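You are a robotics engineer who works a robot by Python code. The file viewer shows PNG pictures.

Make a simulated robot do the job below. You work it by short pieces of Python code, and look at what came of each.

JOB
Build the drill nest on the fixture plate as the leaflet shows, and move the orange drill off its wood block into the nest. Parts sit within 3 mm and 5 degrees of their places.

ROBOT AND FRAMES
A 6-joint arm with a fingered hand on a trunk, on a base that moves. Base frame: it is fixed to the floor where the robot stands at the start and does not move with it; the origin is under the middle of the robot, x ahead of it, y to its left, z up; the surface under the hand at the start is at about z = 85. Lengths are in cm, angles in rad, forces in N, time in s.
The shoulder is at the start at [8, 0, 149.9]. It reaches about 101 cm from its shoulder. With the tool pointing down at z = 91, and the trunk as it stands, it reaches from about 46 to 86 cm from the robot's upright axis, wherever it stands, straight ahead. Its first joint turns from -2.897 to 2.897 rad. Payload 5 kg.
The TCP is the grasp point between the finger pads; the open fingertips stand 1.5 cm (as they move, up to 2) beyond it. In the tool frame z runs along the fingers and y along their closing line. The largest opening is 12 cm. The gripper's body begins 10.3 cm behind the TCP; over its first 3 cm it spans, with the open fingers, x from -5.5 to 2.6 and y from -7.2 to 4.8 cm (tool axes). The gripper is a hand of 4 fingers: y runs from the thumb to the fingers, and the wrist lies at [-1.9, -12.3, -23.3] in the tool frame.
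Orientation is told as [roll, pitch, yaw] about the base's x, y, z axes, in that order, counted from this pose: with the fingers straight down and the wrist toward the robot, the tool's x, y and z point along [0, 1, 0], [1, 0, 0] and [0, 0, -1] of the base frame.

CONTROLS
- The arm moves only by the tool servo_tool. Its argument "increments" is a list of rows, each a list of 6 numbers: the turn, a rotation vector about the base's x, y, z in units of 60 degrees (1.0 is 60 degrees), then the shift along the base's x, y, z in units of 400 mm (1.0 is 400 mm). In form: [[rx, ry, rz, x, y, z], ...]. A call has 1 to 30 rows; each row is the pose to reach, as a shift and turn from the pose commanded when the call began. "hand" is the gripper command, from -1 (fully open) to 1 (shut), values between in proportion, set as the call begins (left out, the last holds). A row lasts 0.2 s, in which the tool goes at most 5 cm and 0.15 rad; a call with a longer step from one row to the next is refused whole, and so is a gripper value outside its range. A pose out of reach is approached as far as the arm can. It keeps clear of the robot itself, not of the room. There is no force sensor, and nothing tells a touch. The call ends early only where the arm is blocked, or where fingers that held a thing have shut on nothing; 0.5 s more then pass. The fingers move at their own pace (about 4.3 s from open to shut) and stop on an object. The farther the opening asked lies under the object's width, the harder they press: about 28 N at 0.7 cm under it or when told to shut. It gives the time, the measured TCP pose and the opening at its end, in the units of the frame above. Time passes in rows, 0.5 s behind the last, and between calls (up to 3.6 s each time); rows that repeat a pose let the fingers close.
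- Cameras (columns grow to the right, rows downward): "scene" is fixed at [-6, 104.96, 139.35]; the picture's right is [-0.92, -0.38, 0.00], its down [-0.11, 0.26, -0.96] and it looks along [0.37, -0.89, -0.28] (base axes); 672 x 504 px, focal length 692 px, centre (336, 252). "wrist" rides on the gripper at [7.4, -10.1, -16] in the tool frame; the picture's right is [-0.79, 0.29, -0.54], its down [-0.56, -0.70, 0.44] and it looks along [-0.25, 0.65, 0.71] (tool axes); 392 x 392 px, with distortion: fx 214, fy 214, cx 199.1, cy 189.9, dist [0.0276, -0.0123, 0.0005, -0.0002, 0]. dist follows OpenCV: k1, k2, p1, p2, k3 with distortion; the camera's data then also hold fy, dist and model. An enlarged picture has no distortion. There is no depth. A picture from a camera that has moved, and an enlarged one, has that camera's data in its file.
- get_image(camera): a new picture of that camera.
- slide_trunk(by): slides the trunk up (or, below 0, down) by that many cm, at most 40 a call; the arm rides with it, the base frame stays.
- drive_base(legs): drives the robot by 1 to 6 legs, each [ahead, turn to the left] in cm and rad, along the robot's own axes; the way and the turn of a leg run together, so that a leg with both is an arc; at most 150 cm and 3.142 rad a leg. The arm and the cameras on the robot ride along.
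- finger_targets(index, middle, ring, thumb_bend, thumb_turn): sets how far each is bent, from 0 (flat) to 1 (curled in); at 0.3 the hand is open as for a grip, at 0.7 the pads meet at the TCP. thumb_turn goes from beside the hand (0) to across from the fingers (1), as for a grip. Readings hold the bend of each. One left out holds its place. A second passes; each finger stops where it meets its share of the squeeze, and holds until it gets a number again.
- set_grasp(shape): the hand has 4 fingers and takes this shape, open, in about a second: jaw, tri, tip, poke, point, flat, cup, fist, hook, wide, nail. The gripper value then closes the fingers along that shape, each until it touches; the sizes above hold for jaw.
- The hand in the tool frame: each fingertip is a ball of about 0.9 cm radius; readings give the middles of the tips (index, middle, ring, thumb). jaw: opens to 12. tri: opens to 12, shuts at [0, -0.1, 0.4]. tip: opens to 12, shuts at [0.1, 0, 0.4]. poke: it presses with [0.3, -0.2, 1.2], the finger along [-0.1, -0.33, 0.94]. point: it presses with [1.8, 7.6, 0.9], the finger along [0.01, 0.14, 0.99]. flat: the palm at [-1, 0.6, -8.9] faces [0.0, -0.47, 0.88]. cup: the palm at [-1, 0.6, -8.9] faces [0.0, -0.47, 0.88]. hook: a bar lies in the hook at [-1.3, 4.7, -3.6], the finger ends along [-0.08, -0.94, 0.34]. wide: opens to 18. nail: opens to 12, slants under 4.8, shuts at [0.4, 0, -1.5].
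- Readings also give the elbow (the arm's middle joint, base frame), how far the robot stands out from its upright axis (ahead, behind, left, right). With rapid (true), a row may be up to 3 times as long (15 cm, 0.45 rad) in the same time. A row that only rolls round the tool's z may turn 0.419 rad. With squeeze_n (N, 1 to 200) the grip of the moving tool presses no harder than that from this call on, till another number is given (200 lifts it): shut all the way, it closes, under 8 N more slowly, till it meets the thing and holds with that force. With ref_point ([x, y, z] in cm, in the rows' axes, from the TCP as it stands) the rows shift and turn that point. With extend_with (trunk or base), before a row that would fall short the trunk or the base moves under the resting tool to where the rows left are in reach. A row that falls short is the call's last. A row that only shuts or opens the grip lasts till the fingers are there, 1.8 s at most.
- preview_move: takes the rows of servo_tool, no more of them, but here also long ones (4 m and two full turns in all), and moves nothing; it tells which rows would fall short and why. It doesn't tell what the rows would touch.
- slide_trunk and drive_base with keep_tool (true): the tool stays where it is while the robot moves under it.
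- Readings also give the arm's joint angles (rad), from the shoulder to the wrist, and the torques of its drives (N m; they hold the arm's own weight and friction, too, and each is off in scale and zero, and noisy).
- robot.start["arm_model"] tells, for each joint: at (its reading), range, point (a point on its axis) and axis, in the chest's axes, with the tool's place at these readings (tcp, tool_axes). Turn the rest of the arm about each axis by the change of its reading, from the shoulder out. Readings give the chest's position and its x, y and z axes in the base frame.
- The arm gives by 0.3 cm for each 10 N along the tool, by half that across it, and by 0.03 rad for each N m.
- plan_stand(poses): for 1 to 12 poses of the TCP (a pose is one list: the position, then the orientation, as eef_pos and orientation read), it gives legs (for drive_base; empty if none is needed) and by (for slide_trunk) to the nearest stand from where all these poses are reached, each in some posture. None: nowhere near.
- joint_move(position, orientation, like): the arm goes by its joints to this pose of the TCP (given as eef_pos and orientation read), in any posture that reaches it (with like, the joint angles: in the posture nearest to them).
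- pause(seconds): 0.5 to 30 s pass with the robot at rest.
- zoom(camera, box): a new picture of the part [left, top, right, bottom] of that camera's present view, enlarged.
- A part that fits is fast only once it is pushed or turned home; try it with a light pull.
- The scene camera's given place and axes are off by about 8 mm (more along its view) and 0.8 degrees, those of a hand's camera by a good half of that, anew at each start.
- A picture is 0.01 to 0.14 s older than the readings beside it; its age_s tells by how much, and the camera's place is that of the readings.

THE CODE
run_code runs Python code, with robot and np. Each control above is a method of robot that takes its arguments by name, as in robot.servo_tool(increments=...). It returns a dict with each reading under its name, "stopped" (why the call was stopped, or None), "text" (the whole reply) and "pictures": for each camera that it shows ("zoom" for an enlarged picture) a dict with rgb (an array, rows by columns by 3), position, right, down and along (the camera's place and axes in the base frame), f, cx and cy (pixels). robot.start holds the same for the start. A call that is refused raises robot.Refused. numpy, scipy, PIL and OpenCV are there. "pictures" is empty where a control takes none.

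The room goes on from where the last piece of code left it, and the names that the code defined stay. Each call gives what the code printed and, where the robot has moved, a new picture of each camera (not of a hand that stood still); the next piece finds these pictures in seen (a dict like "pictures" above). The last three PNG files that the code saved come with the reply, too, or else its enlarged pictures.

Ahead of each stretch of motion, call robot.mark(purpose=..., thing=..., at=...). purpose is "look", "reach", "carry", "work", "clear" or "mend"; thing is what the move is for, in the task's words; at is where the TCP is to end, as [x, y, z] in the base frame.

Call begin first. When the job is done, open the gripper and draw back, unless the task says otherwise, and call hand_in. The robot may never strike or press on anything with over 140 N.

Request:
begin()

```text
The code runs in /workdir/runs/start0.
clock: 0.0
eef_pos: [17.27, -56.78, 104.58]
orientation: [-0.001, 0.0, 0.001]
finger_gap: 11.97
shape: jaw
bend: [0.3, 0.3, 0.3, 0.3, 0.97]
fingertips: [[0.79, 6.85, 0.44], [-1.43, 6.91, 0.53], [-3.59, 6.89, -0.04], [0.01, -6.91, 0.18]]
joint angles: [1.623, 0.595, 0.0, 1.374, 0.691, -1.915, -1.363]
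joint torques: [-0.32, 22.82, 1.23, 5.88, 1.04, 0.31, 0.22]
elbow: [6.64, -26.13, 118.19]
trunk travel left (down, up): [-77.8, 6.2]
robot x, y, heading: [-0.03, 0.06, -0.0]
stands out: [29.6, 29.6, 33.8, 63.5]
chest position: [0.1, -0.01, 149.85]
chest axes: [[1.0, 0.0, 0.0], [0.0, 1.0, 0.0002], [0.0, -0.0002, 1.0]]
at 0 s; pictures: scene, wrist
```

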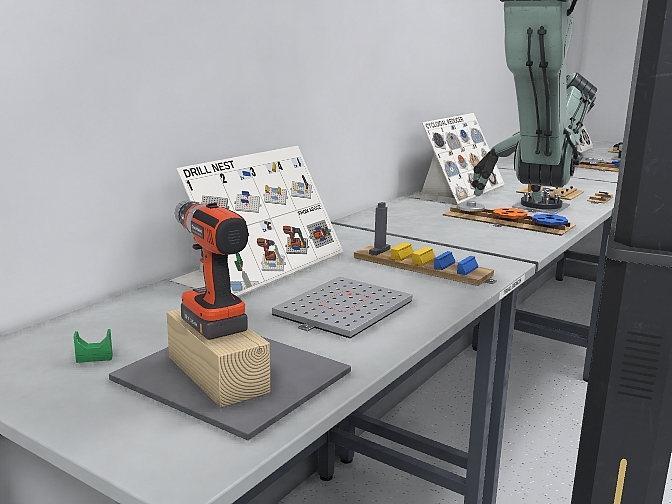

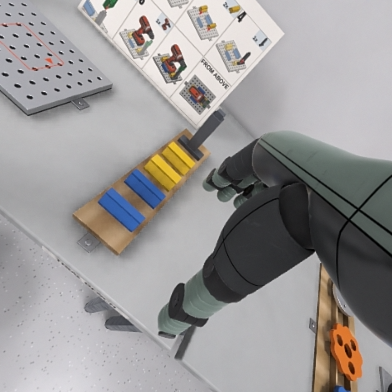

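```python
from PIL import Image
print({k:v for k,v in robot.start.items() if k not in ('pictures',)})
for c,p in robot.start['pictures'].items():
    print(c,{k:v for k,v in p.items() if k!='rgb'})
def Z(cam,box,name):
    r=robot.zoom(camera=cam,box=box)
    p=r['pictures']['zoom']
    Image.fromarray(p['rgb']).save(name)
    return p
z1=Z('scene',[170,135,350,300],'z1.png')
z2=Z('wrist',[80,0,290,140],'z2.png')
z3=Z('scene',[250,190,510,350],'z3.png')
print(z1['rgb'].shape,{k:v for k,v in z2.items() if k!='rgb'})
```

```text
{'stopped': None, 'text': 'clock: 0.0\neef_pos: [17.27, -56.78, 104.58]\norientation: [-0.001, 0.0, 0.001]\nfinger_gap: 11.97\nshape: jaw\nbend: [0.3, 0.3, 0.3, 0.3, 0.97]\nfingertips: [[0.79, 6.85, 0.44], [-1.43, 6.91, 0.53], [-3.59, 6.89, -0.04], [0.01, -6.91, 0.18]]\njoint angles: [1.623, 0.595, 0.0, 1.374, 0.691, -1.915, -1.363]\njoint torques: [-0.32, 22.82, 1.23, 5.88, 1.04, 0.31, 0.22]\nelbow: [6.64, -26.13, 118.19]\ntrunk travel left (down, up): [-77.8, 6.2]\nrobot x, y, heading: [-0.03, 0.06, -0.0]\nstands out: [29.6, 29.6, 33.8, 63.5]\nchest position: [0.1, -0.01, 149.85]\nchest axes: [[1.0, 0.0, 0.0], [0.0, 1.0, 0.0002], [0.0, -0.0002, 1.0]]', 'clock': 0.0, 'eef_pos': [17.27, -56.78, 104.58], 'orientation': [-0.001, 0.0, 0.001], 'finger_gap': 11.97, 'shape': 'jaw', 'bend': [0.3, 0.3, 0.3, 0.3, 0.97], 'fingertips': [[0.79, 6.85, 0.44], [-1.43, 6.91, 0.53], [-3.59, 6.89, -0.04], [0.01, -6.91, 0.18]], 'joint angles': [1.623, 0.595, 0.0, 1.374, 0.691, -1.915, -1.363], 'joint torques': [-0.32, 22.82, 1.23, 5.88, 1.04, 0.31, 0.22], 'elbow': [6.64, -26.13, 118.19], 'trunk travel left (down, up)': [-77.8, 6.2], 'robot x, y, heading': [-0.03, 0.06, -0.0], 'stands out': [29.6, 29.6, 33.8, 63.5], 'chest position': [0.1, -0.01, 149.85], 'chest axes':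 [[1.0, 0.0, 0.0], [0.0, 1.0, 0.0002], [0.0, -0.0002, 1.0]], 'arm_model': {'at': [1.62246, 0.59428, 0.0, 1.3734, 0.69202, -1.91498, -1.36293], 'range': [[-2.86234, 2.86234], [-1.15192, 2.16421], [0.0, 0.0], [0.03491, 2.56563], [-2.86234, 2.86234], [-2.00713, 2.00713], [-3.00197, 3.00197]], 'point': [[8.0, 0.03, 10.51], [8.0, 0.03, 0.01], [7.64, -6.8, -10.11], [6.66, -25.94, -31.55], [6.06, -37.46, -30.92], [4.96, -58.74, -21.98], [9.17, -58.74, -27.57]], 'axis': [[0.0, -0.0002, -1.0], [-0.9987, 0.0516, 0.0], [0.0, 0.0, 0.0], [-0.9987, 0.0516, 0.0], [-0.0476, -0.921, 0.3867], [-0.7817, -0.2067, -0.5885], [0.6015, -0.0002, -0.7989]], 'slides': [False, False, False, False, False, False, False], 'tcp': [17.25, -56.8, -45.28], 'tool_axes': [[-0.0001, 1.0, -0.0003], [1.0, 0.0001, -0.0004], [-0.0004, -0.0003, -1.0]]}}
scene {'position': array([ -6.  , 104.96, 139.35]), 'right': array([-0.9233, -0.384 ,  0.    ]), 'down': array([-0.108 ,  0.2598, -0.9596]), 'along': array([ 0.3685, -0.886 , -0.2813]), 'f': 692.4, 'cx': 336.0, 'cy': 252.0, 'age_s': 0.066}
wrist {'position': array([  7.21, -49.44, 120.41]), 'right': array([ 0.2882, -0.7893,  0.5421]), 'down': array([-0.6991, -0.5603, -0.4441]), 'along': array([ 0.6542, -0.2511, -0.7134]), 'f': 214.0, 'cx': 199.1, 'cy': 189.9, 'fy': 214.0, 'dist': array([ 0.0276, -0.0123,  0.0005, -0.0002,  0.    ]), 'model': 'radial', 'age_s': 0.039}
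(504, 672, 3) {'position': array([  7.21, -49.44, 120.41]), 'right': array([ 0.2882, -0.7893,  0.5421]), 'down': array([-0.6991, -0.5603, -0.4441]), 'along': array([ 0.6542, -0.2511, -0.7134]), 'f': 402.2, 'cx': 221.9, 'cy': 376.3, 'age_s': 0.039}
at 0 s; pictures: z1.png, z2.png, z3.png
```

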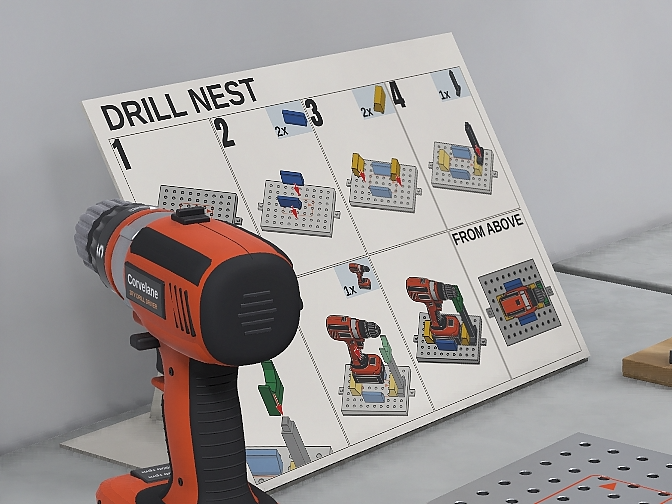

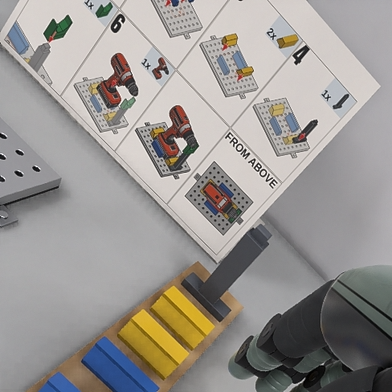

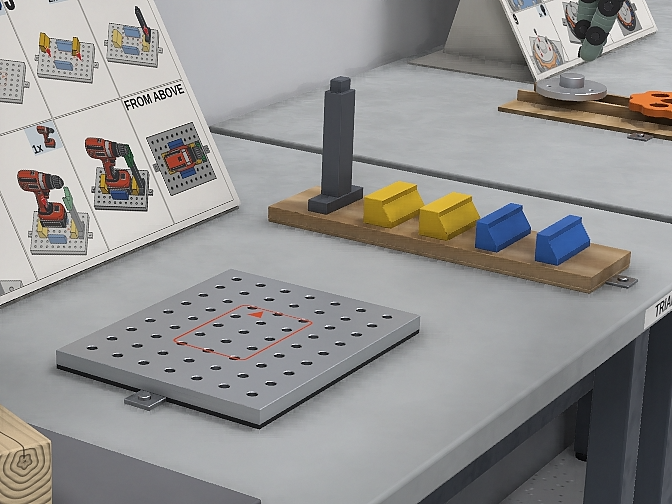

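```python
z1=Z('scene',[222,150,322,225],'z1.png')
z2=Z('scene',[228,205,340,289],'z2.png')
z3=Z('wrist',[165,55,235,125],'z3.png')
```

```text
at 0 s; pictures: z1.png, z2.png, z3.png
```

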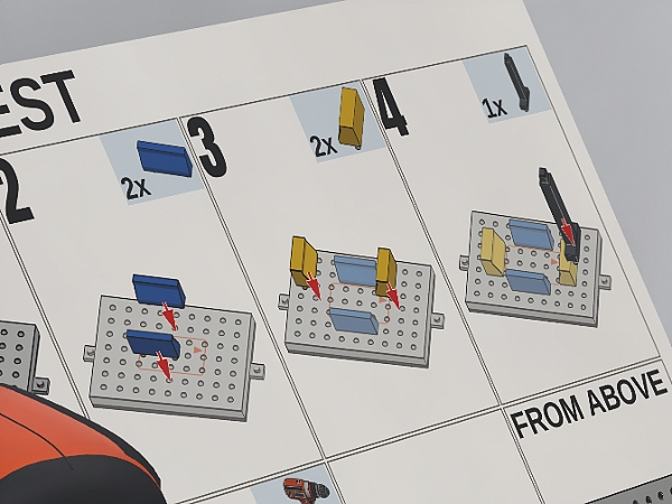

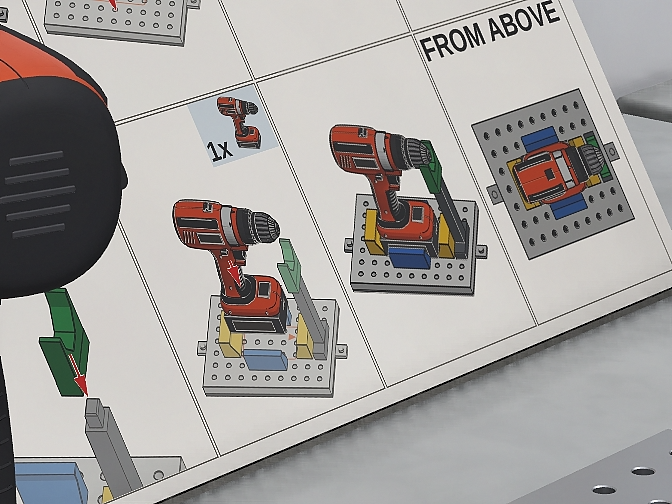

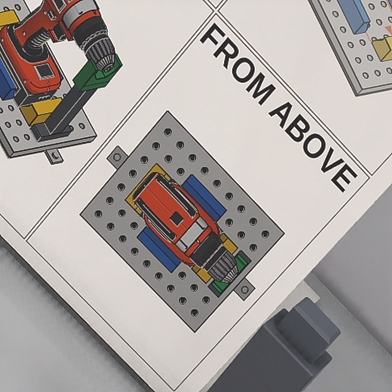

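```python
zp=Z('scene',[265,240,420,356],'z1.png')
zq=Z('scene',[350,190,500,302],'z2.png')
zg=Z('scene',[40,305,152,389],'z3.png')
for z in (zp,zq,zg): print({k:v for k,v in z.items() if k in('f','cx','cy')})
```

```text
{'f': 3001.7, 'cx': 307.8, 'cy': 52.6}
{'f': 3101.8, 'cx': -62.7, 'cy': 278.9}
{'f': 4154.2, 'cx': 1776.0, 'cy': -318.0}
at 0 s; pictures: z1.png, z2.png, z3.png
```

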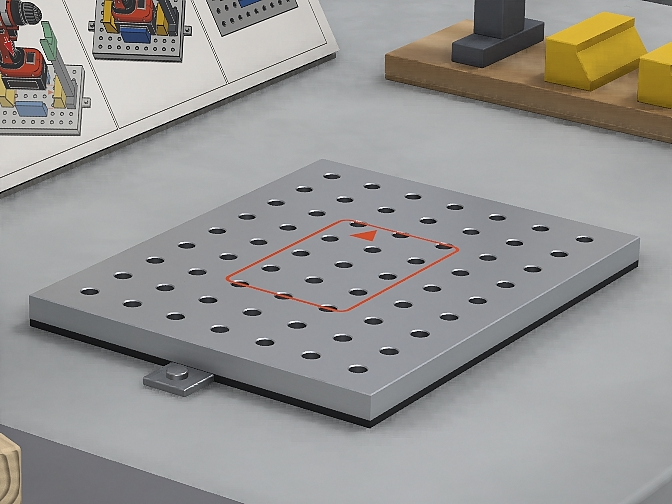

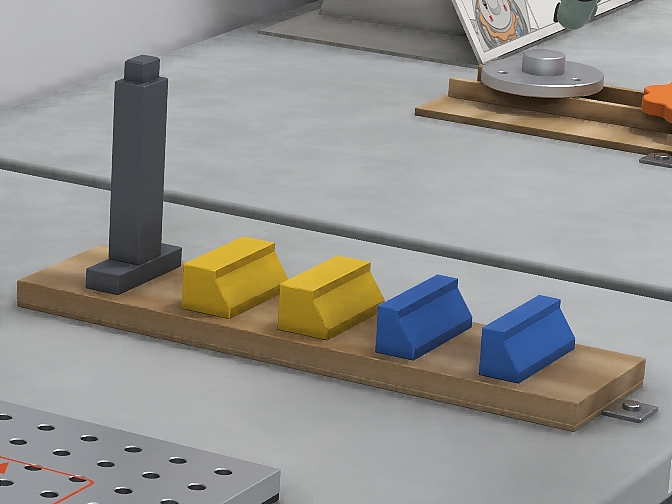

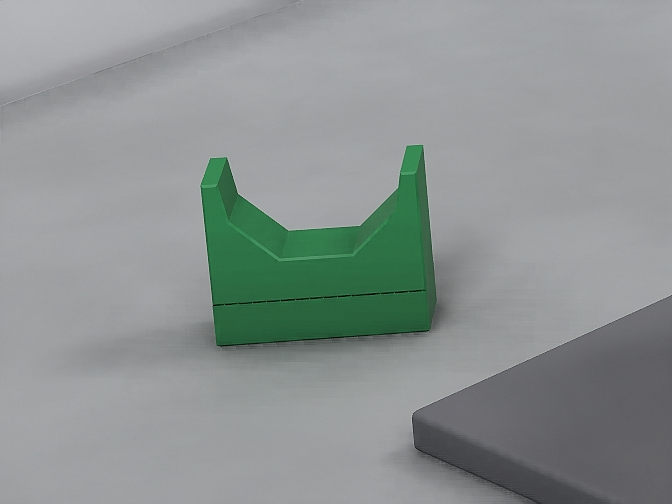

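```python
wa=Z('wrist',[70,100,235,265],'z1.png')
wb=Z('wrist',[0,0,125,125],'z2.png')
wc=Z('wrist',[175,0,260,85],'z3.png')
for z in (wa,wb,wc): print({k:v for k,v in z.items() if k in('f','cx','cy')})
```

```text
{'f': 510.7, 'cx': 305.8, 'cy': 213.4}
{'f': 677.6, 'cx': 623.0, 'cy': 594.6}
{'f': 993.2, 'cx': 111.2, 'cy': 873.1}
at 0 s; pictures: z1.png, z2.png, z3.png
```

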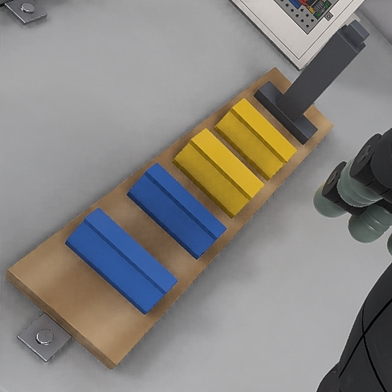

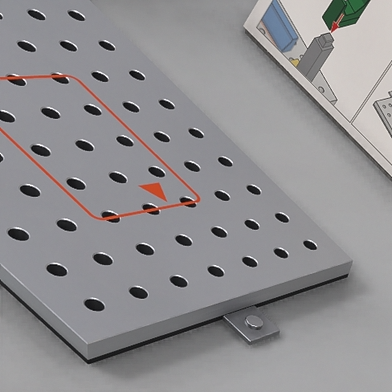

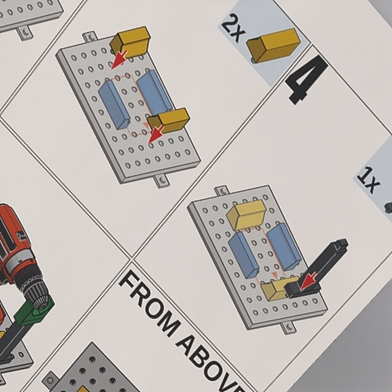

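```python
import cv2
from scipy.optimize import least_squares
from scipy.spatial.transform import Rotation as Rot
np.set_printoptions(precision=2,suppress=True,linewidth=150)
def ray(p,u,v):
    x=(u-p['cx'])/p['f']; y=(v-p['cy'])/p.get('fy',p['f'])
    if 'dist' in p and p['dist'] is not None:
        K=np.array([[p['f'],0,p['cx']],[0,p['fy'],p['cy']],[0,0,1.]])
        x,y=cv2.undistortPoints(np.array([[[u,v]]],float),K,np.array(p['dist'],float))[0,0]
    d=np.array(p['right'])*x+np.array(p['down'])*y+np.array(p['along'])
    return np.array(p['position'],float),d/np.linalg.norm(d)
def onz(p,u,v,z):
    o,d=ray(p,u,v); return o+d*(z-o[2])/d[2]
def proj(p,X):
    X=np.atleast_2d(np.array(X,float))-p['position']
    c=np.stack([X@p['right'],X@p['down'],X@p['along']],1)
    if 'dist' in p and p['dist'] is not None:
        K=np.array([[p['f'],0,p['cx']],[0,p['fy'],p['cy']],[0,0,1.]])
        return cv2.projectPoints(c,np.zeros(3),np.zeros(3),K,np.array(p['dist'],float))[0][:,0]
    return np.stack([p['cx']+p['f']*c[:,0]/c[:,2],p['cy']+p['f']*c[:,1]/c[:,2]],1)
def tri(*obs):
    A=np.zeros((3,3));b=np.zeros(3);R=[]
    for p,u,v in obs:
        o,d=ray(p,u,v);M=np.eye(3)-np.outer(d,d);A+=M;b+=M@o;R.append((o,M))
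    X=np.linalg.solve(A,b)
    return X,[round(float(np.linalg.norm(M@(X-o))),2) for o,M in R]
def blobs(p,thr=70,amin=15,amax=900):
    g=cv2.cvtColor(p['rgb'],cv2.COLOR_RGB2GRAY)
    n,l,s,c=cv2.connectedComponentsWithStats((g<thr).astype(np.uint8))
    return [(round(c[i][0],1),round(c[i][1],1),s[i][4]) for i in range(1,n) if amin<s[i][4]<amax]
print(blobs(zp,85));print(blobs(wb,70))
print('plate corners',tri((zp,324,159),(wb,353,258)),tri((zp,640,237),(wb,87,344)))
print('holes',tri((zp,332,176),(wb,310.5,244.5)),tri((zp,584,239),(wb,93,304)))
print('post top',tri((zq,142,59),(wa,357,29)))
print('blue',tri((zq,541,295),(wa,147,314)),tri((zq,482,326),(wa,66,241)))
```

```text
oat64(279.5), np.float64(1.9), np.int32(16)), (np.float64(660.5), np.float64(1.5), np.int32(84)), (np.float64(184.0), np.float64(11.0), np.int32(17)), (np.float64(257.3), np.float64(21.5), np.int32(93)), (np.float64(46.4), np.float64(23.6), np.int32(19)), (np.float64(223.3), np.float64(23.1), np.int32(16)), (np.float64(91.8), np.float64(27.3), np.int32(33)), (np.float64(185.7), np.float64(37.0), np.int32(52)), (np.float64(138.6), np.float64(57.2), np.int32(278)), (np.float64(29.6), np.float64(56.2), np.int32(71)), (np.float64(385.5), np.float64(62.8), np.int32(24)), (np.float64(401.1), np.float64(63.5), np.int32(74)), (np.float64(415.3), np.float64(61.6), np.int32(22)), (np.float64(598.6), np.float64(79.0), np.int32(401)), (np.float64(650.7), np.float64(105.3), np.int32(110)), (np.float64(23.1), np.float64(101.2), np.int32(21)), (np.float64(83.2), np.float64(110.2), np.int32(20)), (np.float64(38.4), np.float64(115.9), np.int32(18)), (np.float64(66.3), np.float64(128.8), np.int32(28)), (np.float64(15.5), np.float64(128.0), np.int32(32)), (np.float64(12.1), np.float64(133.2), np.int32(40)), (np.float64(61.6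), np.float64(134.8), np.int32(52)), (np.float64(331.3), np.float64(176.3), np.int32(58)), (np.float64(371.6), np.float64(186.4), np.int32(57)), (np.float64(303.9), np.float64(189.4), np.int32(56)), (np.float64(412.6), np.float64(196.5), np.int32(57)), (np.float64(344.6), np.float64(199.7), np.int32(59)), (np.float64(275.6), np.float64(203.0), np.int32(63)), (np.float64(454.6), np.float64(207.0), np.int32(63)), (np.float64(385.9), np.float64(210.1), np.int32(64)), (np.float64(316.6), np.float64(213.4), np.int32(58)), (np.float64(246.6), np.float64(216.8), np.int32(65)), (np.float64(496.9), np.float64(217.7), np.int32(63)), (np.float64(427.9), np.float64(220.9), np.int32(68)), (np.float64(357.3), np.float64(224.4), np.int32(54)), (np.float64(287.9), np.float64(227.5), np.int32(65)), (np.float64(540.4), np.float64(228.4), np.int32(62)), (np.float64(217.0), np.float64(230.9), np.int32(67)), (np.float64(470.8), np.float64(231.8), np.int32(67)), (np.float64(399.3), np.float64(235.4), np.int32(55)), (np.float64(329.7), np.float64(238.5), np.int32(67)), (np.float64(584.2), np.float64(239.3), np.int32(65)), (np.float64(258.3), np.float64(242.0), np.int32(70)), (np.float64(514.1), np.float64(242.9), np.int32(69)), (np.float64(186.2), np.float64(245.4), np.int32(70)), (np.float64(442.5), np.float64(246.6), np.int32(53)), (np.float64(372.2), np.float64(249.8), np.int32(69)), (np.float64(300.4), np.float64(253.1), np.int32(68)), (np.float64(558.6), np.float64(254.0), np.int32(71)), (np.float64(227.9), np.float64(256.8), np.int32(74)), (np.float64(487.5), np.float64(257.8), np.int32(71)), (np.float64(154.9), np.float64(260.3), np.int32(75)), (np.float64(415.7), np.float64(261.1), np.int32(74)), (np.float64(343.3), np.float64(264.9), np.int32(75)), (np.float64(270.5), np.float64(268.4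), np.int32(78)), (np.float64(532.3), np.float64(269.1), np.int32(72)), (np.float64(197.0), np.float64(272.0), np.int32(73)), (np.float64(460.1), np.float64(272.9), np.int32(73)), (np.float64(122.7), np.float64(275.8), np.int32(78)), (np.float64(387.3), np.float64(276.5), np.int32(80)), (np.float64(313.8), np.float64(280.1), np.int32(75)), (np.float64(236.8), np.float64(285.0), np.int32(32)), (np.float64(243.0), np.float64(282.7), np.int32(21)), (np.float64(505.3), np.float64(284.7), np.int32(79)), (np.float64(164.8), np.float64(287.7), np.int32(79)), (np.float64(431.9), np.float64(288.5), np.int32(80)), (np.float64(89.5), np.float64(291.5), np.int32(83)), (np.float64(357.9), np.float64(292.3), np.int32(81)), (np.float64(279.9), np.float64(297.0), np.int32(31)), (np.float64(286.2), np.float64(294.6), np.int32(21)), (np.float64(207.9), np.float64(299.9), np.int32(80)), (np.float64(477.3), np.float64(300.6), np.int32(84)), (np.float64(132.1), np.float64(303.9), np.int32(81)), (np.float64(402.8), np.float64(304.5), np.int32(84)), (np.float64(330.7), np.float64(307.0), np.int32(25)), (np.float64(325.0), np.float64(309.7), np.int32(34)), (np.float64(251.8), np.float64(312.4), np.int32(86)), (np.float64(175.3), np.float64(316.4), np.int32(88)), (np.float64(448.7), np.float64(317.1), np.int32(81)), (np.float64(373.2), np.float64(321.1), np.int32(87)), (np.float64(296.7), np.float64(325.3), np.int32(86)), (np.float64(219.6), np.float64(329.3), np.int32(87)), (np.float64(419.4), np.float64(333.9), np.int32(93)), (np.float64(342.2), np.float64(338.2), np.int32(90)), (np.float64(264.6), np.float64(342.4), np.int32(91)), (np.float64(389.0), np.float64(351.4), np.int32(94)), (np.float64(310.7), np.float64(355.6), np.int32(93)), (np.float64(357.6), np.float64(369.3), np.int32(96)), (np.float64(169.1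), np.float64(376.3), np.int32(33))]
[(np.float64(340.7), np.float64(12.4), np.int32(582)), (np.float64(35.8), np.float64(14.8), np.int32(96)), (np.float64(75.7), np.float64(15.5), np.int32(83)), (np.float64(256.4), np.float64(41.2), np.int32(36)), (np.float64(106.2), np.float64(45.4), np.int32(78)), (np.float64(26.0), np.float64(46.2), np.int32(105)), (np.float64(67.7), np.float64(45.9), np.int32(91)), (np.float64(136.1), np.float64(75.0), np.int32(80)), (np.float64(99.3), np.float64(76.5), np.int32(92)), (np.float64(61.1), np.float64(79.6), np.int32(68)), (np.float64(17.1), np.float64(81.5), np.int32(82)), (np.float64(317.5), np.float64(102.5), np.int32(38)), (np.float64(165.9), np.float64(104.2), np.int32(79)), (np.float64(130.6), np.float64(106.9), np.int32(92)), (np.float64(91.9), np.float64(109.8), np.int32(105)), (np.float64(50.2), np.float64(113.1), np.int32(121)), (np.float64(5.9), np.float64(117.0), np.int32(108)), (np.float64(195.4), np.float64(133.0), np.int32(77)), (np.float64(161.2), np.float64(136.9), np.int32(90)), (np.float64(124.3), np.float64(141.1), np.int32(99)), (np.float64(372.0), np.float64(158.0), np.int32(39)), (np.float64(84.0), np.float64(145.5), np.int32(112)), (np.float64(40.0), np.float64(150.3), np.int32(135)), (np.float64(224.5), np.float64(161.5), np.int32(76)), (np.float64(191.4), np.float64(166.3), np.int32(92)), (np.float64(156.1), np.float64(171.8), np.int32(102)), (np.float64(117.3), np.float64(177.5), np.int32(113)), (np.float64(75.2), np.float64(183.6), np.int32(129)), (np.float64(29.5), np.float64(190.8), np.int32(153)), (np.float64(253.0), np.float64(189.6), np.int32(73)), (np.float64(221.4), np.float64(195.6), np.int32(88)), (np.float64(184.5), np.float64(199.8), np.int32(39)), (np.float64(191.0), np.float64(204.9), np.int32(27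)), (np.float64(147.5), np.float64(206.6), np.int32(45)), (np.float64(154.1), np.float64(212.1), np.int32(32)), (np.float64(107.0), np.float64(214.1), np.int32(52)), (np.float64(281.4), np.float64(217.5), np.int32(71)), (np.float64(113.7), np.float64(219.8), np.int32(38)), (np.float64(66.1), np.float64(225.0), np.int32(150)), (np.float64(251.2), np.float64(224.4), np.int32(89)), (np.float64(218.3), np.float64(232.0), np.int32(96)), (np.float64(17.9), np.float64(234.3), np.int32(177)), (np.float64(183.1), np.float64(240.4), np.int32(109)), (np.float64(309.6), np.float64(245.0), np.int32(74)), (np.float64(144.3), np.float64(249.2), np.int32(131)), (np.float64(280.5), np.float64(253.0), np.int32(86)), (np.float64(102.3), np.float64(259.0), np.int32(149)), (np.float64(249.1), np.float64(261.7), np.int32(98)), (np.float64(56.1), np.float64(269.8), np.int32(169)), (np.float64(215.2), np.float64(271.2), np.int32(107)), (np.float64(178.3), np.float64(281.3), np.int32(128)), (np.float64(138.0), np.float64(292.5), np.int32(149)), (np.float64(93.9), np.float64(304.7), np.int32(171))]
plate corners (array([ 49.69, -33.48,  88.45]), [1.56, 1.56]) (array([ 31.3 , -29.91,  88.31]), [1.32, 1.32])
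holes (array([ 48.26, -31.23,  88.37]), [1.62, 1.62]) (array([ 33.66, -28.32,  88.31]), [1.39, 1.39])
post top (array([ 47.38, -54.9 , 101.05]), [1.82, 1.82])
blue (array([ 22.69, -52.89,  91.32]), [2.45, 2.45]) (array([ 24.32, -46.55,  91.05]), [2.58, 2.58])
at 0 s; pictures: none, as the robot has not moved
```

```python
def gridmatch(p,corners,thr,amin=40,amax=2500,tol=3.0,skip=()):
    # corners: dict (i,j)->(u,v)
    src=np.array(list(corners.keys()),np.float32);dst=np.array(list(corners.values()),np.float32)
    H,_=cv2.findHomography(src,dst)
    B=np.array([b[:2] for b in blobs(p,thr,amin,amax)],float)
    for it in range(2):
        out={}
        for i in range(8):
            for j in range(7):
                if (i,j) in skip: continue
                q=H@[i,j,1];q=q[:2]/q[2]
                d=np.linalg.norm(B-q,axis=1);k=d.argmin()
                if d[k]<tol: out[(i,j)]=B[k]
        H,_=cv2.findHomography(np.array(list(out.keys()),np.float32),np.array(list(out.values()),np.float32))
    return out,H
red=[(i,j) for i in (1,5) for j in (2,3,4)]
gs,Hs=gridmatch(zp,{(7,6):(331.3,176.3),(7,0):(584.2,239.3),(0,6):(89.5,291.5),(0,0):(357.6,369.3)},85,skip=red)
gw,Hw=gridmatch(wb,{(7,6):(309.6,245),(7,0):(93.9,304.7),(5,0):(17.9,234.3),(0,6):(106.2,45.4)},70,skip=red)
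print(len(gs),len(gw))
for H in (Hs,Hw):
    Hi=np.linalg.inv(H)
    def g(u,v):
        q=Hi@[u,v,1];return q[:2]/q[2]
    if H is Hs: print([g(*x) for x in [(324,159),(640,237),(29,296),(371,396),(357.3,224.4),(240,284),(345,220),(460,249),(226,280),(340,312)]])
    else: print([g(*x) for x in [(353,258),(87,344),(75.7,15.5),(35.8,14.8),(61,79),(187,202)]])
zh=Z('scene',[460,120,590,218],'z1.png')
zd=Z('scene',[130,190,300,318],'z2.png')
zd2=Z('scene',[130,280,310,415],'z3.png')
```

```text
14 39
[array([7.7 , 6.73]), array([ 7.69, -0.81]), array([-0.74,  6.75]), array([-0.72, -0.82]), array([5.23, 4.  ]), array([1.75, 3.99]), array([5.28, 4.34]), array([5.31, 1.67]), array([1.76, 4.32]), array([1.75, 1.72])]
[array([7.74, 6.87]), array([ 7.8 , -0.79]), array([-1.01,  6.  ]), array([-1.01,  5.  ]), array([1.02, 4.02]), array([5.  , 3.99])]
at 0 s; pictures: z1.png, z2.png, z3.png
```

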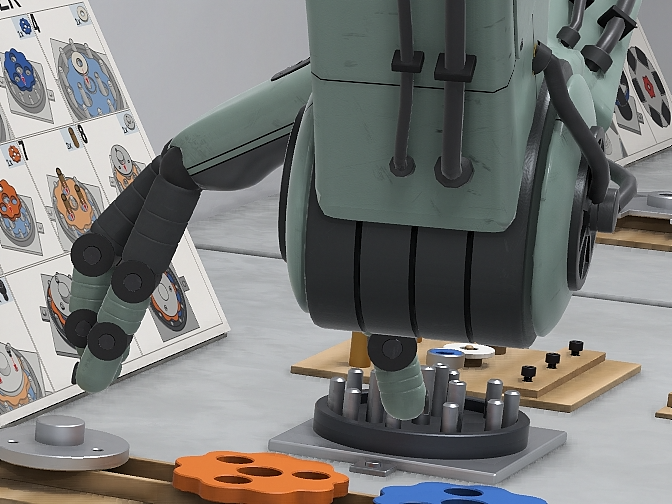

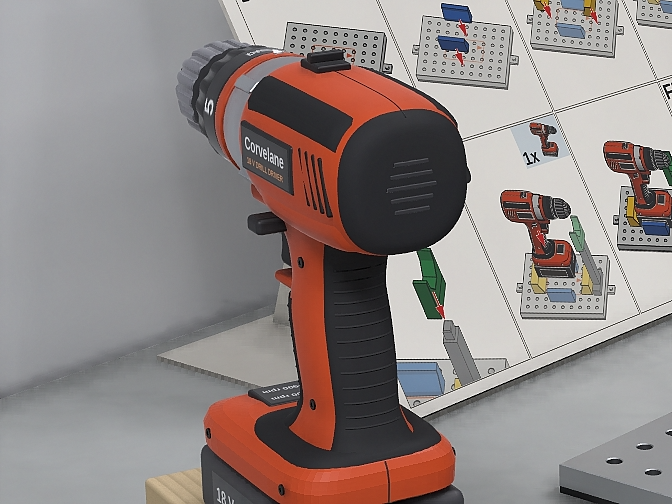

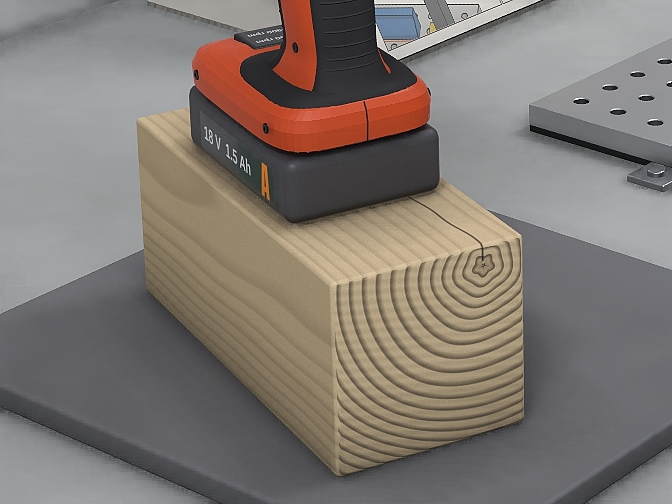

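```python
def gridmatch(p,corners,thr,amin=40,amax=2500,tol=3.0,skip=()):
    src=np.array(list(corners.keys()),np.float32);dst=np.array(list(corners.values()),np.float32)
    H,_=cv2.findHomography(src,dst)
    B=np.array([b[:2] for b in blobs(p,thr,amin,amax)],float)
    for it in range(2):
        out={}
        for i in range(9):
            for j in range(7):
                if (i,j) in skip: continue
                q=H@[i,j,1];q=q[:2]/q[2]
                d=np.linalg.norm(B-q,axis=1);k=d.argmin()
                if d[k]<tol: out[(i,j)]=B[k]
        H,_=cv2.findHomography(np.array(list(out.keys()),np.float32),np.array(list(out.values()),np.float32))
    return out,H
red=[(i,j) for i in (2,6) for j in (2,3,4)]
gs,Hs=gridmatch(zp,{(8,6):(331.3,176.3),(8,0):(584.2,239.3),(0,6):(89.5,291.5),(0,0):(357.6,369.3)},85,skip=red)
gw,Hw=gridmatch(wb,{(8,6):(309.6,245),(8,0):(93.9,304.7),(6,0):(17.9,234.3),(1,6):(106.2,45.4)},70,skip=red)
print(len(gs),len(gw))
for H in (Hs,Hw):
    Hi=np.linalg.inv(H)
    def g(u,v):
        q=Hi@[u,v,1];return q[:2]/q[2]
    if H is Hs: print([g(*x) for x in [(324,159),(640,237),(29,296),(371,396),(357.3,224.4),(240,284),(345,220),(460,249),(226,280),(340,312)]])
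    else: print([g(*x) for x in [(353,258),(87,344),(75.7,15.5),(35.8,14.8),(61,79),(187,202)]])
def pnp(p,g,pitch=2.5):
    obj=np.array([[(i-4)*pitch,(j-3)*pitch,0] for i,j in g],float);im=np.array(list(g.values()),float)
    K=np.array([[p['f'],0,p['cx']],[0,p['f'],p['cy']],[0,0,1.]])
    ok,rv,tv=cv2.solvePnP(obj,im,K,None)
    e=cv2.projectPoints(obj,rv,tv,K,None)[0][:,0]-im
    C=np.stack([p['right'],p['down'],p['along']],1)
    R=C@cv2.Rodrigues(rv)[0];t=p['position']+C@tv[:,0]
    return t,np.degrees(Rot.from_matrix(R).as_euler('zyx')),R,np.sqrt((e**2).mean())
print(pnp(zp,gs));print(pnp(wb,gw))
R0=np.array([[0,1,0],[1,0,0],[0,0,-1.]]).T
def Rtool(o): return Rot.from_euler('xyz',o).as_matrix()@R0
s=robot.start
tips=np.array(s['eef_pos'])+np.array(s['fingertips'])@Rtool(s['orientation']).T
print(tips,proj(zh,tips))
```

```text
57 41
[array([8.8 , 6.73]), array([ 8.78, -0.81]), array([-0.85,  6.75]), array([-0.82, -0.82]), array([5.98, 4.01]), array([2.  , 3.99]), array([6.04, 4.34]), array([6.07, 1.67]), array([2.01, 4.32]), array([2.  , 1.72])]
[array([8.74, 6.87]), array([ 8.8, -0.8]), array([-0.,  6.]), array([-0.,  5.]), array([2.02, 4.02]), array([6.  , 3.99])]
(array([ 44.16, -20.09,  89.3 ]), array([-102.08,   -1.36,   -0.53]), array([[-0.21,  0.98, -0.02],
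       [-0.98, -0.21,  0.01],
       [ 0.  ,  0.03,  1.  ]]), np.float64(0.08264052623367406))
(array([ 42.96, -19.33,  86.19]), array([-101.95,   -0.15,   -0.03]), array([[-0.21,  0.98, -0.  ],
       [-0.98, -0.21,  0.  ],
       [-0.  ,  0.  ,  1.  ]]), np.float64(0.20006809158603364))
[[ 24.12 -55.98 104.14]
 [ 24.18 -58.2  104.05]
 [ 24.16 -60.36 104.62]
 [ 10.36 -56.78 104.4 ]] [[103.85 433.44]
 [111.95 425.7 ]
 [122.14 404.76]
 [415.52 449.63]]
at 0 s; pictures: none, as the robot has not moved
```

```python
la=Z('scene',[225,155,337,239],'t.png')
lb=Z('scene',[228,205,340,289],'t.png')
def crop(p,box,s,name,ticks=True):
    im=p['rgb'] if isinstance(p,dict) else p
    l,t,r,b=box
    M=np.array([[s,0,-l*s],[0,s,-t*s]],float)
    o=cv2.warpAffine(im,M,(int((r-l)*s),int((b-t)*s)),flags=cv2.INTER_CUBIC)
    if name: Image.fromarray(o).save(name)
    return o
crop(la,[50,200,230,360],5,'z1.png')
crop(la,[225,170,395,310],5,'z2.png')
crop(la,[385,110,545,275],5,'z3.png')
```

```text
at 0 s; pictures: z1.png, z2.png, z3.png
```

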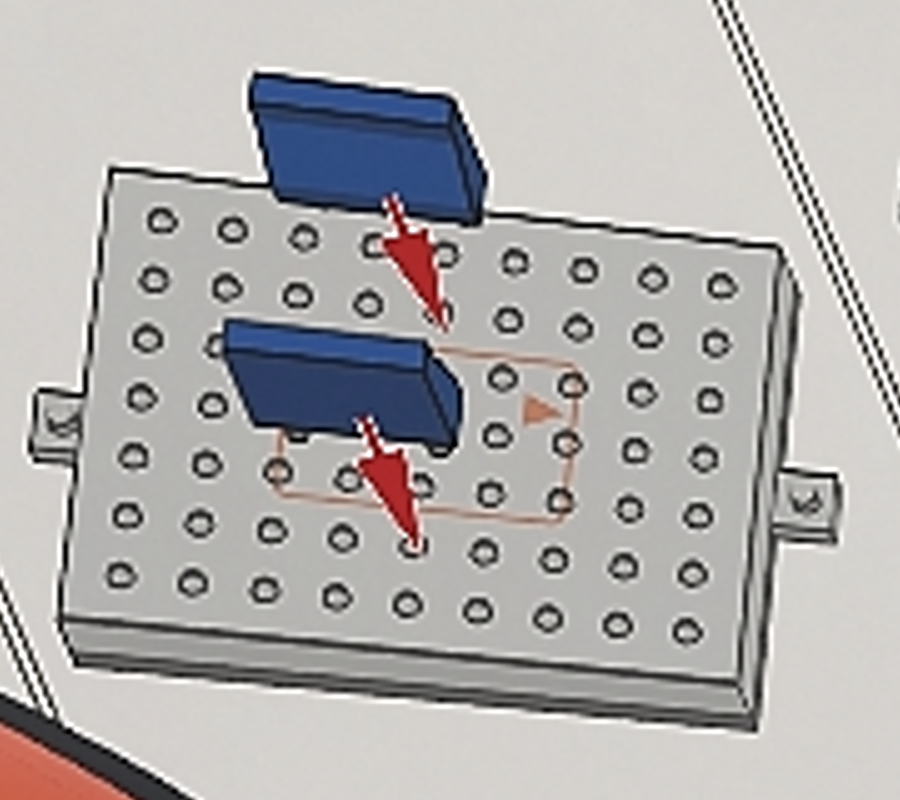

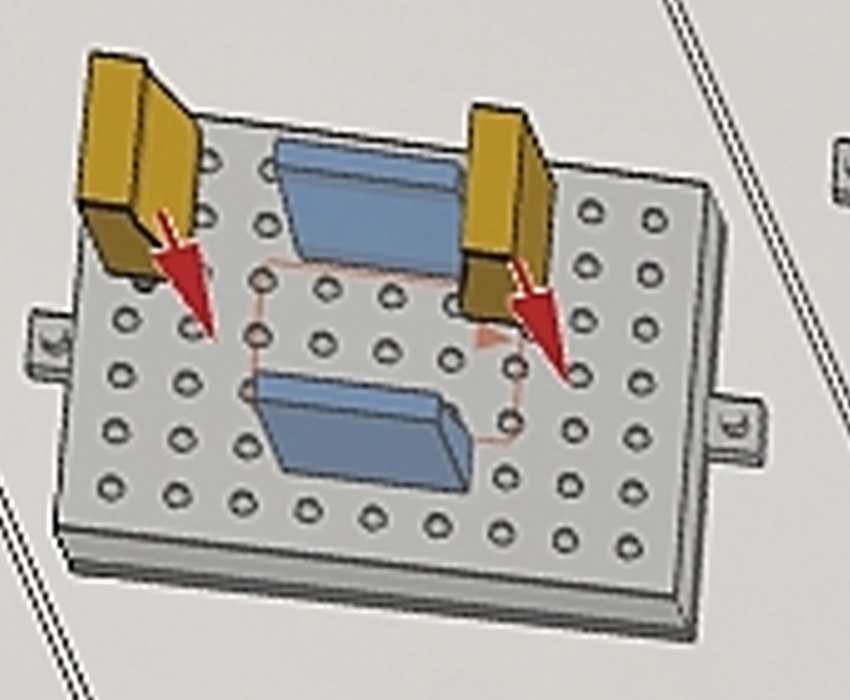

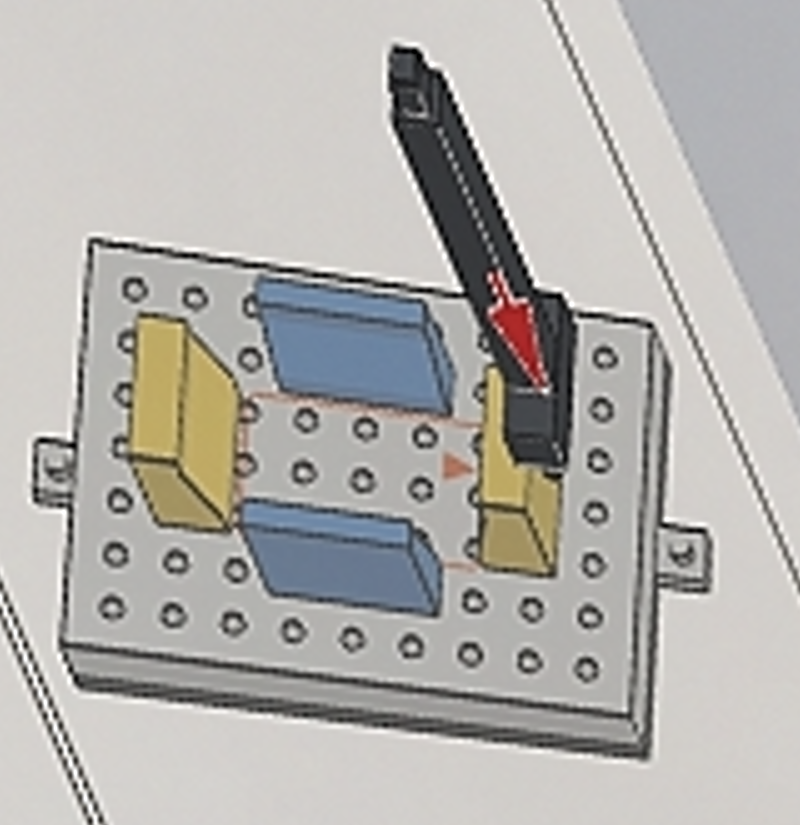

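```python
crop(lb,[160,185,360,410],4.5,'z1.png')
crop(lb,[320,80,650,310],3.6,'z2.png')
l5=Z('wrist',[68,0,133,65],'t.png')
a=crop(lb,[10,280,200,504],3.5,None);b=crop(l5,[0,0,392,392],2,None)
Image.fromarray(np.hstack([a,b])).save('z3.png')
```

```text
at 0 s; pictures: z2.png, t.png, z3.png
```

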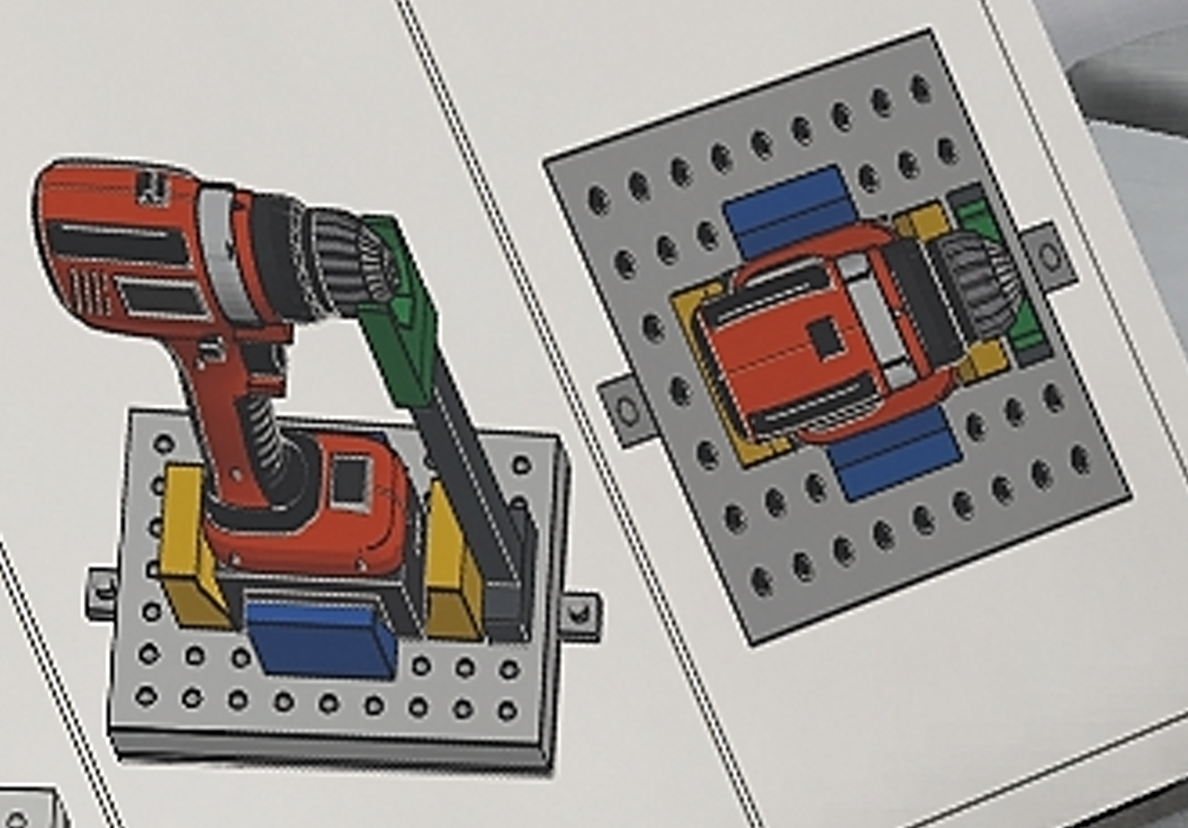

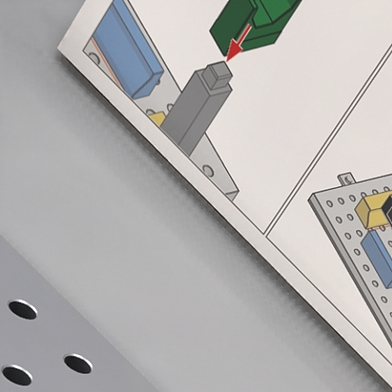

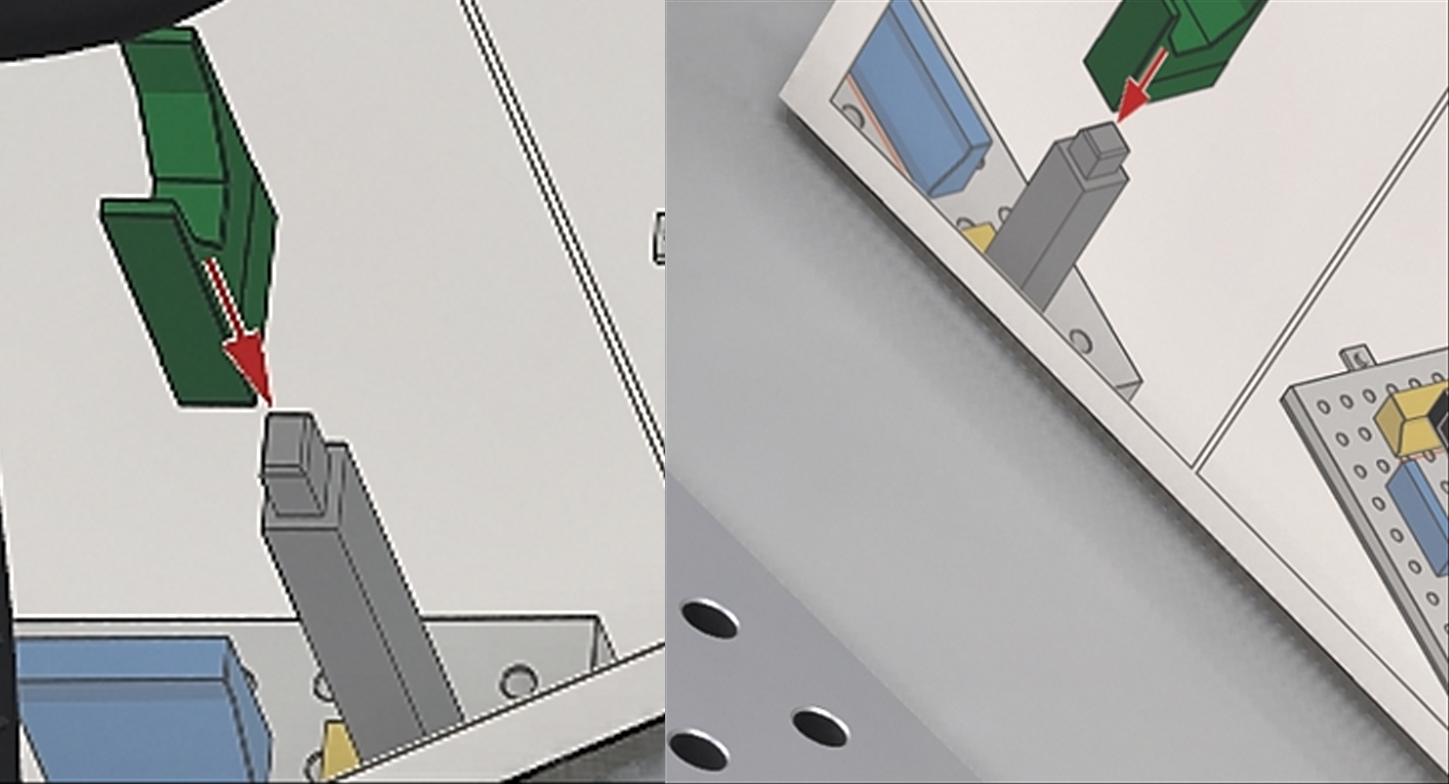

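```python
def Z(cam,box,name=None):
    r=robot.zoom(camera=cam,box=[int(round(b)) for b in box])
    p=dict(r['pictures']['zoom']);p['cam']=cam
    if name: Image.fromarray(p['rgb']).save(name)
    return p
for p in (zp,zq,zg,zh,zd,zd2,la,lb): p['cam']='scene'
for p in (wa,wb,wc): p['cam']='wrist'
sb=Z('scene',[385,215,497,299])
sp=Z('scene',[330,190,442,274])
wbl=Z('wrist',[95,163,167,235])
wy=Z('wrist',[138,130,204,196])
wpo=Z('wrist',[168,102,234,168])
crop(sb,[270,190,590,390],4,'z1.png')
crop(wbl,[0,0,392,392],2.5,'z2.png')
crop(sb,[10,140,330,340],4,'z3.png')
```

```text
at 0 s; pictures: z1.png, z2.png, z3.png
```

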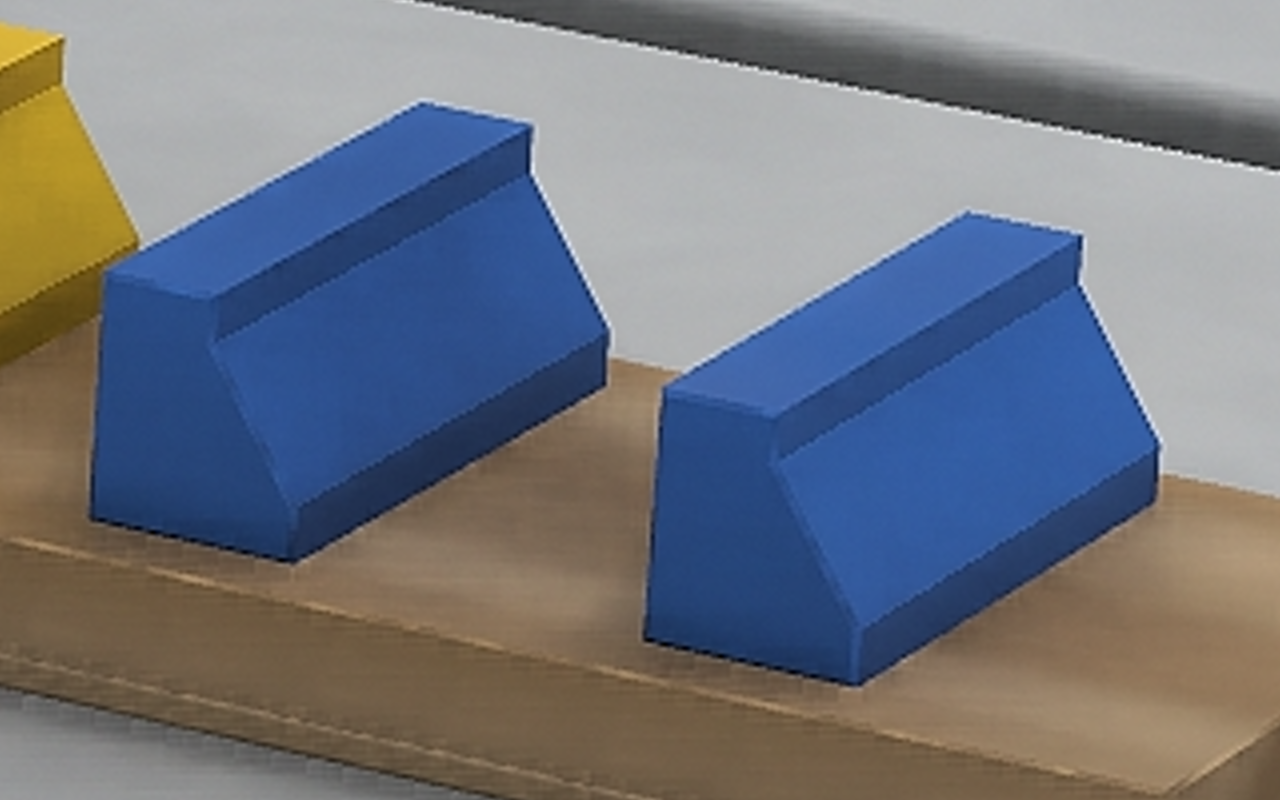

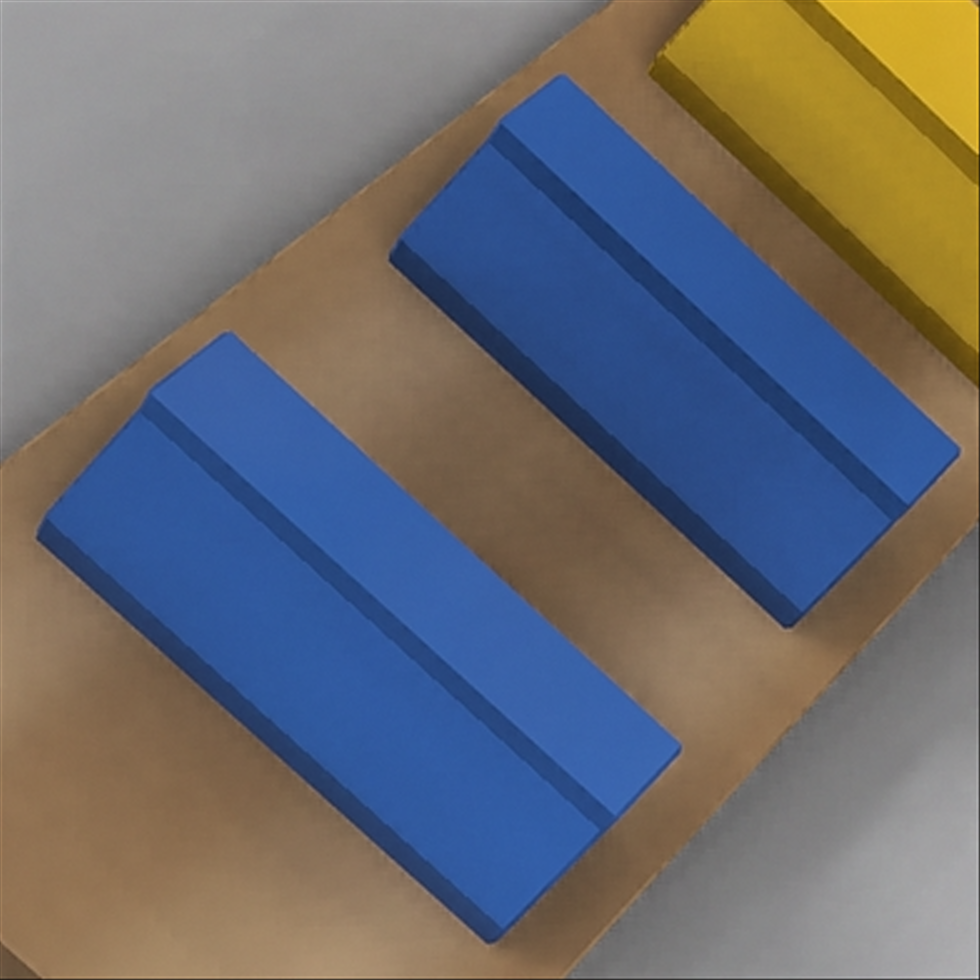

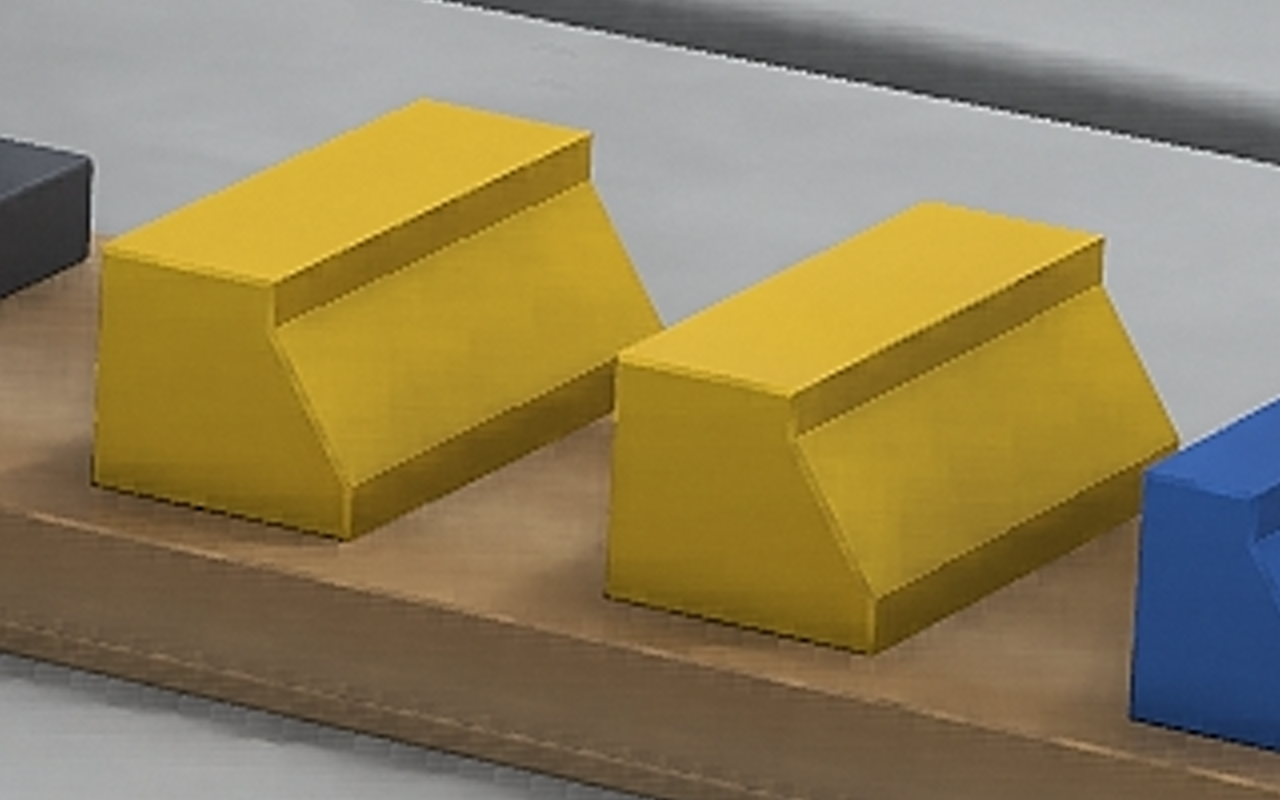

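```python
crop(wy,[0,0,392,392],2.5,'z1.png')
crop(wpo,[0,0,392,392],2.5,'z2.png')
crop(sp,[200,50,400,410],3,'z3.png')
```

```text
at 0 s; pictures: z1.png, z2.png, z3.png
```

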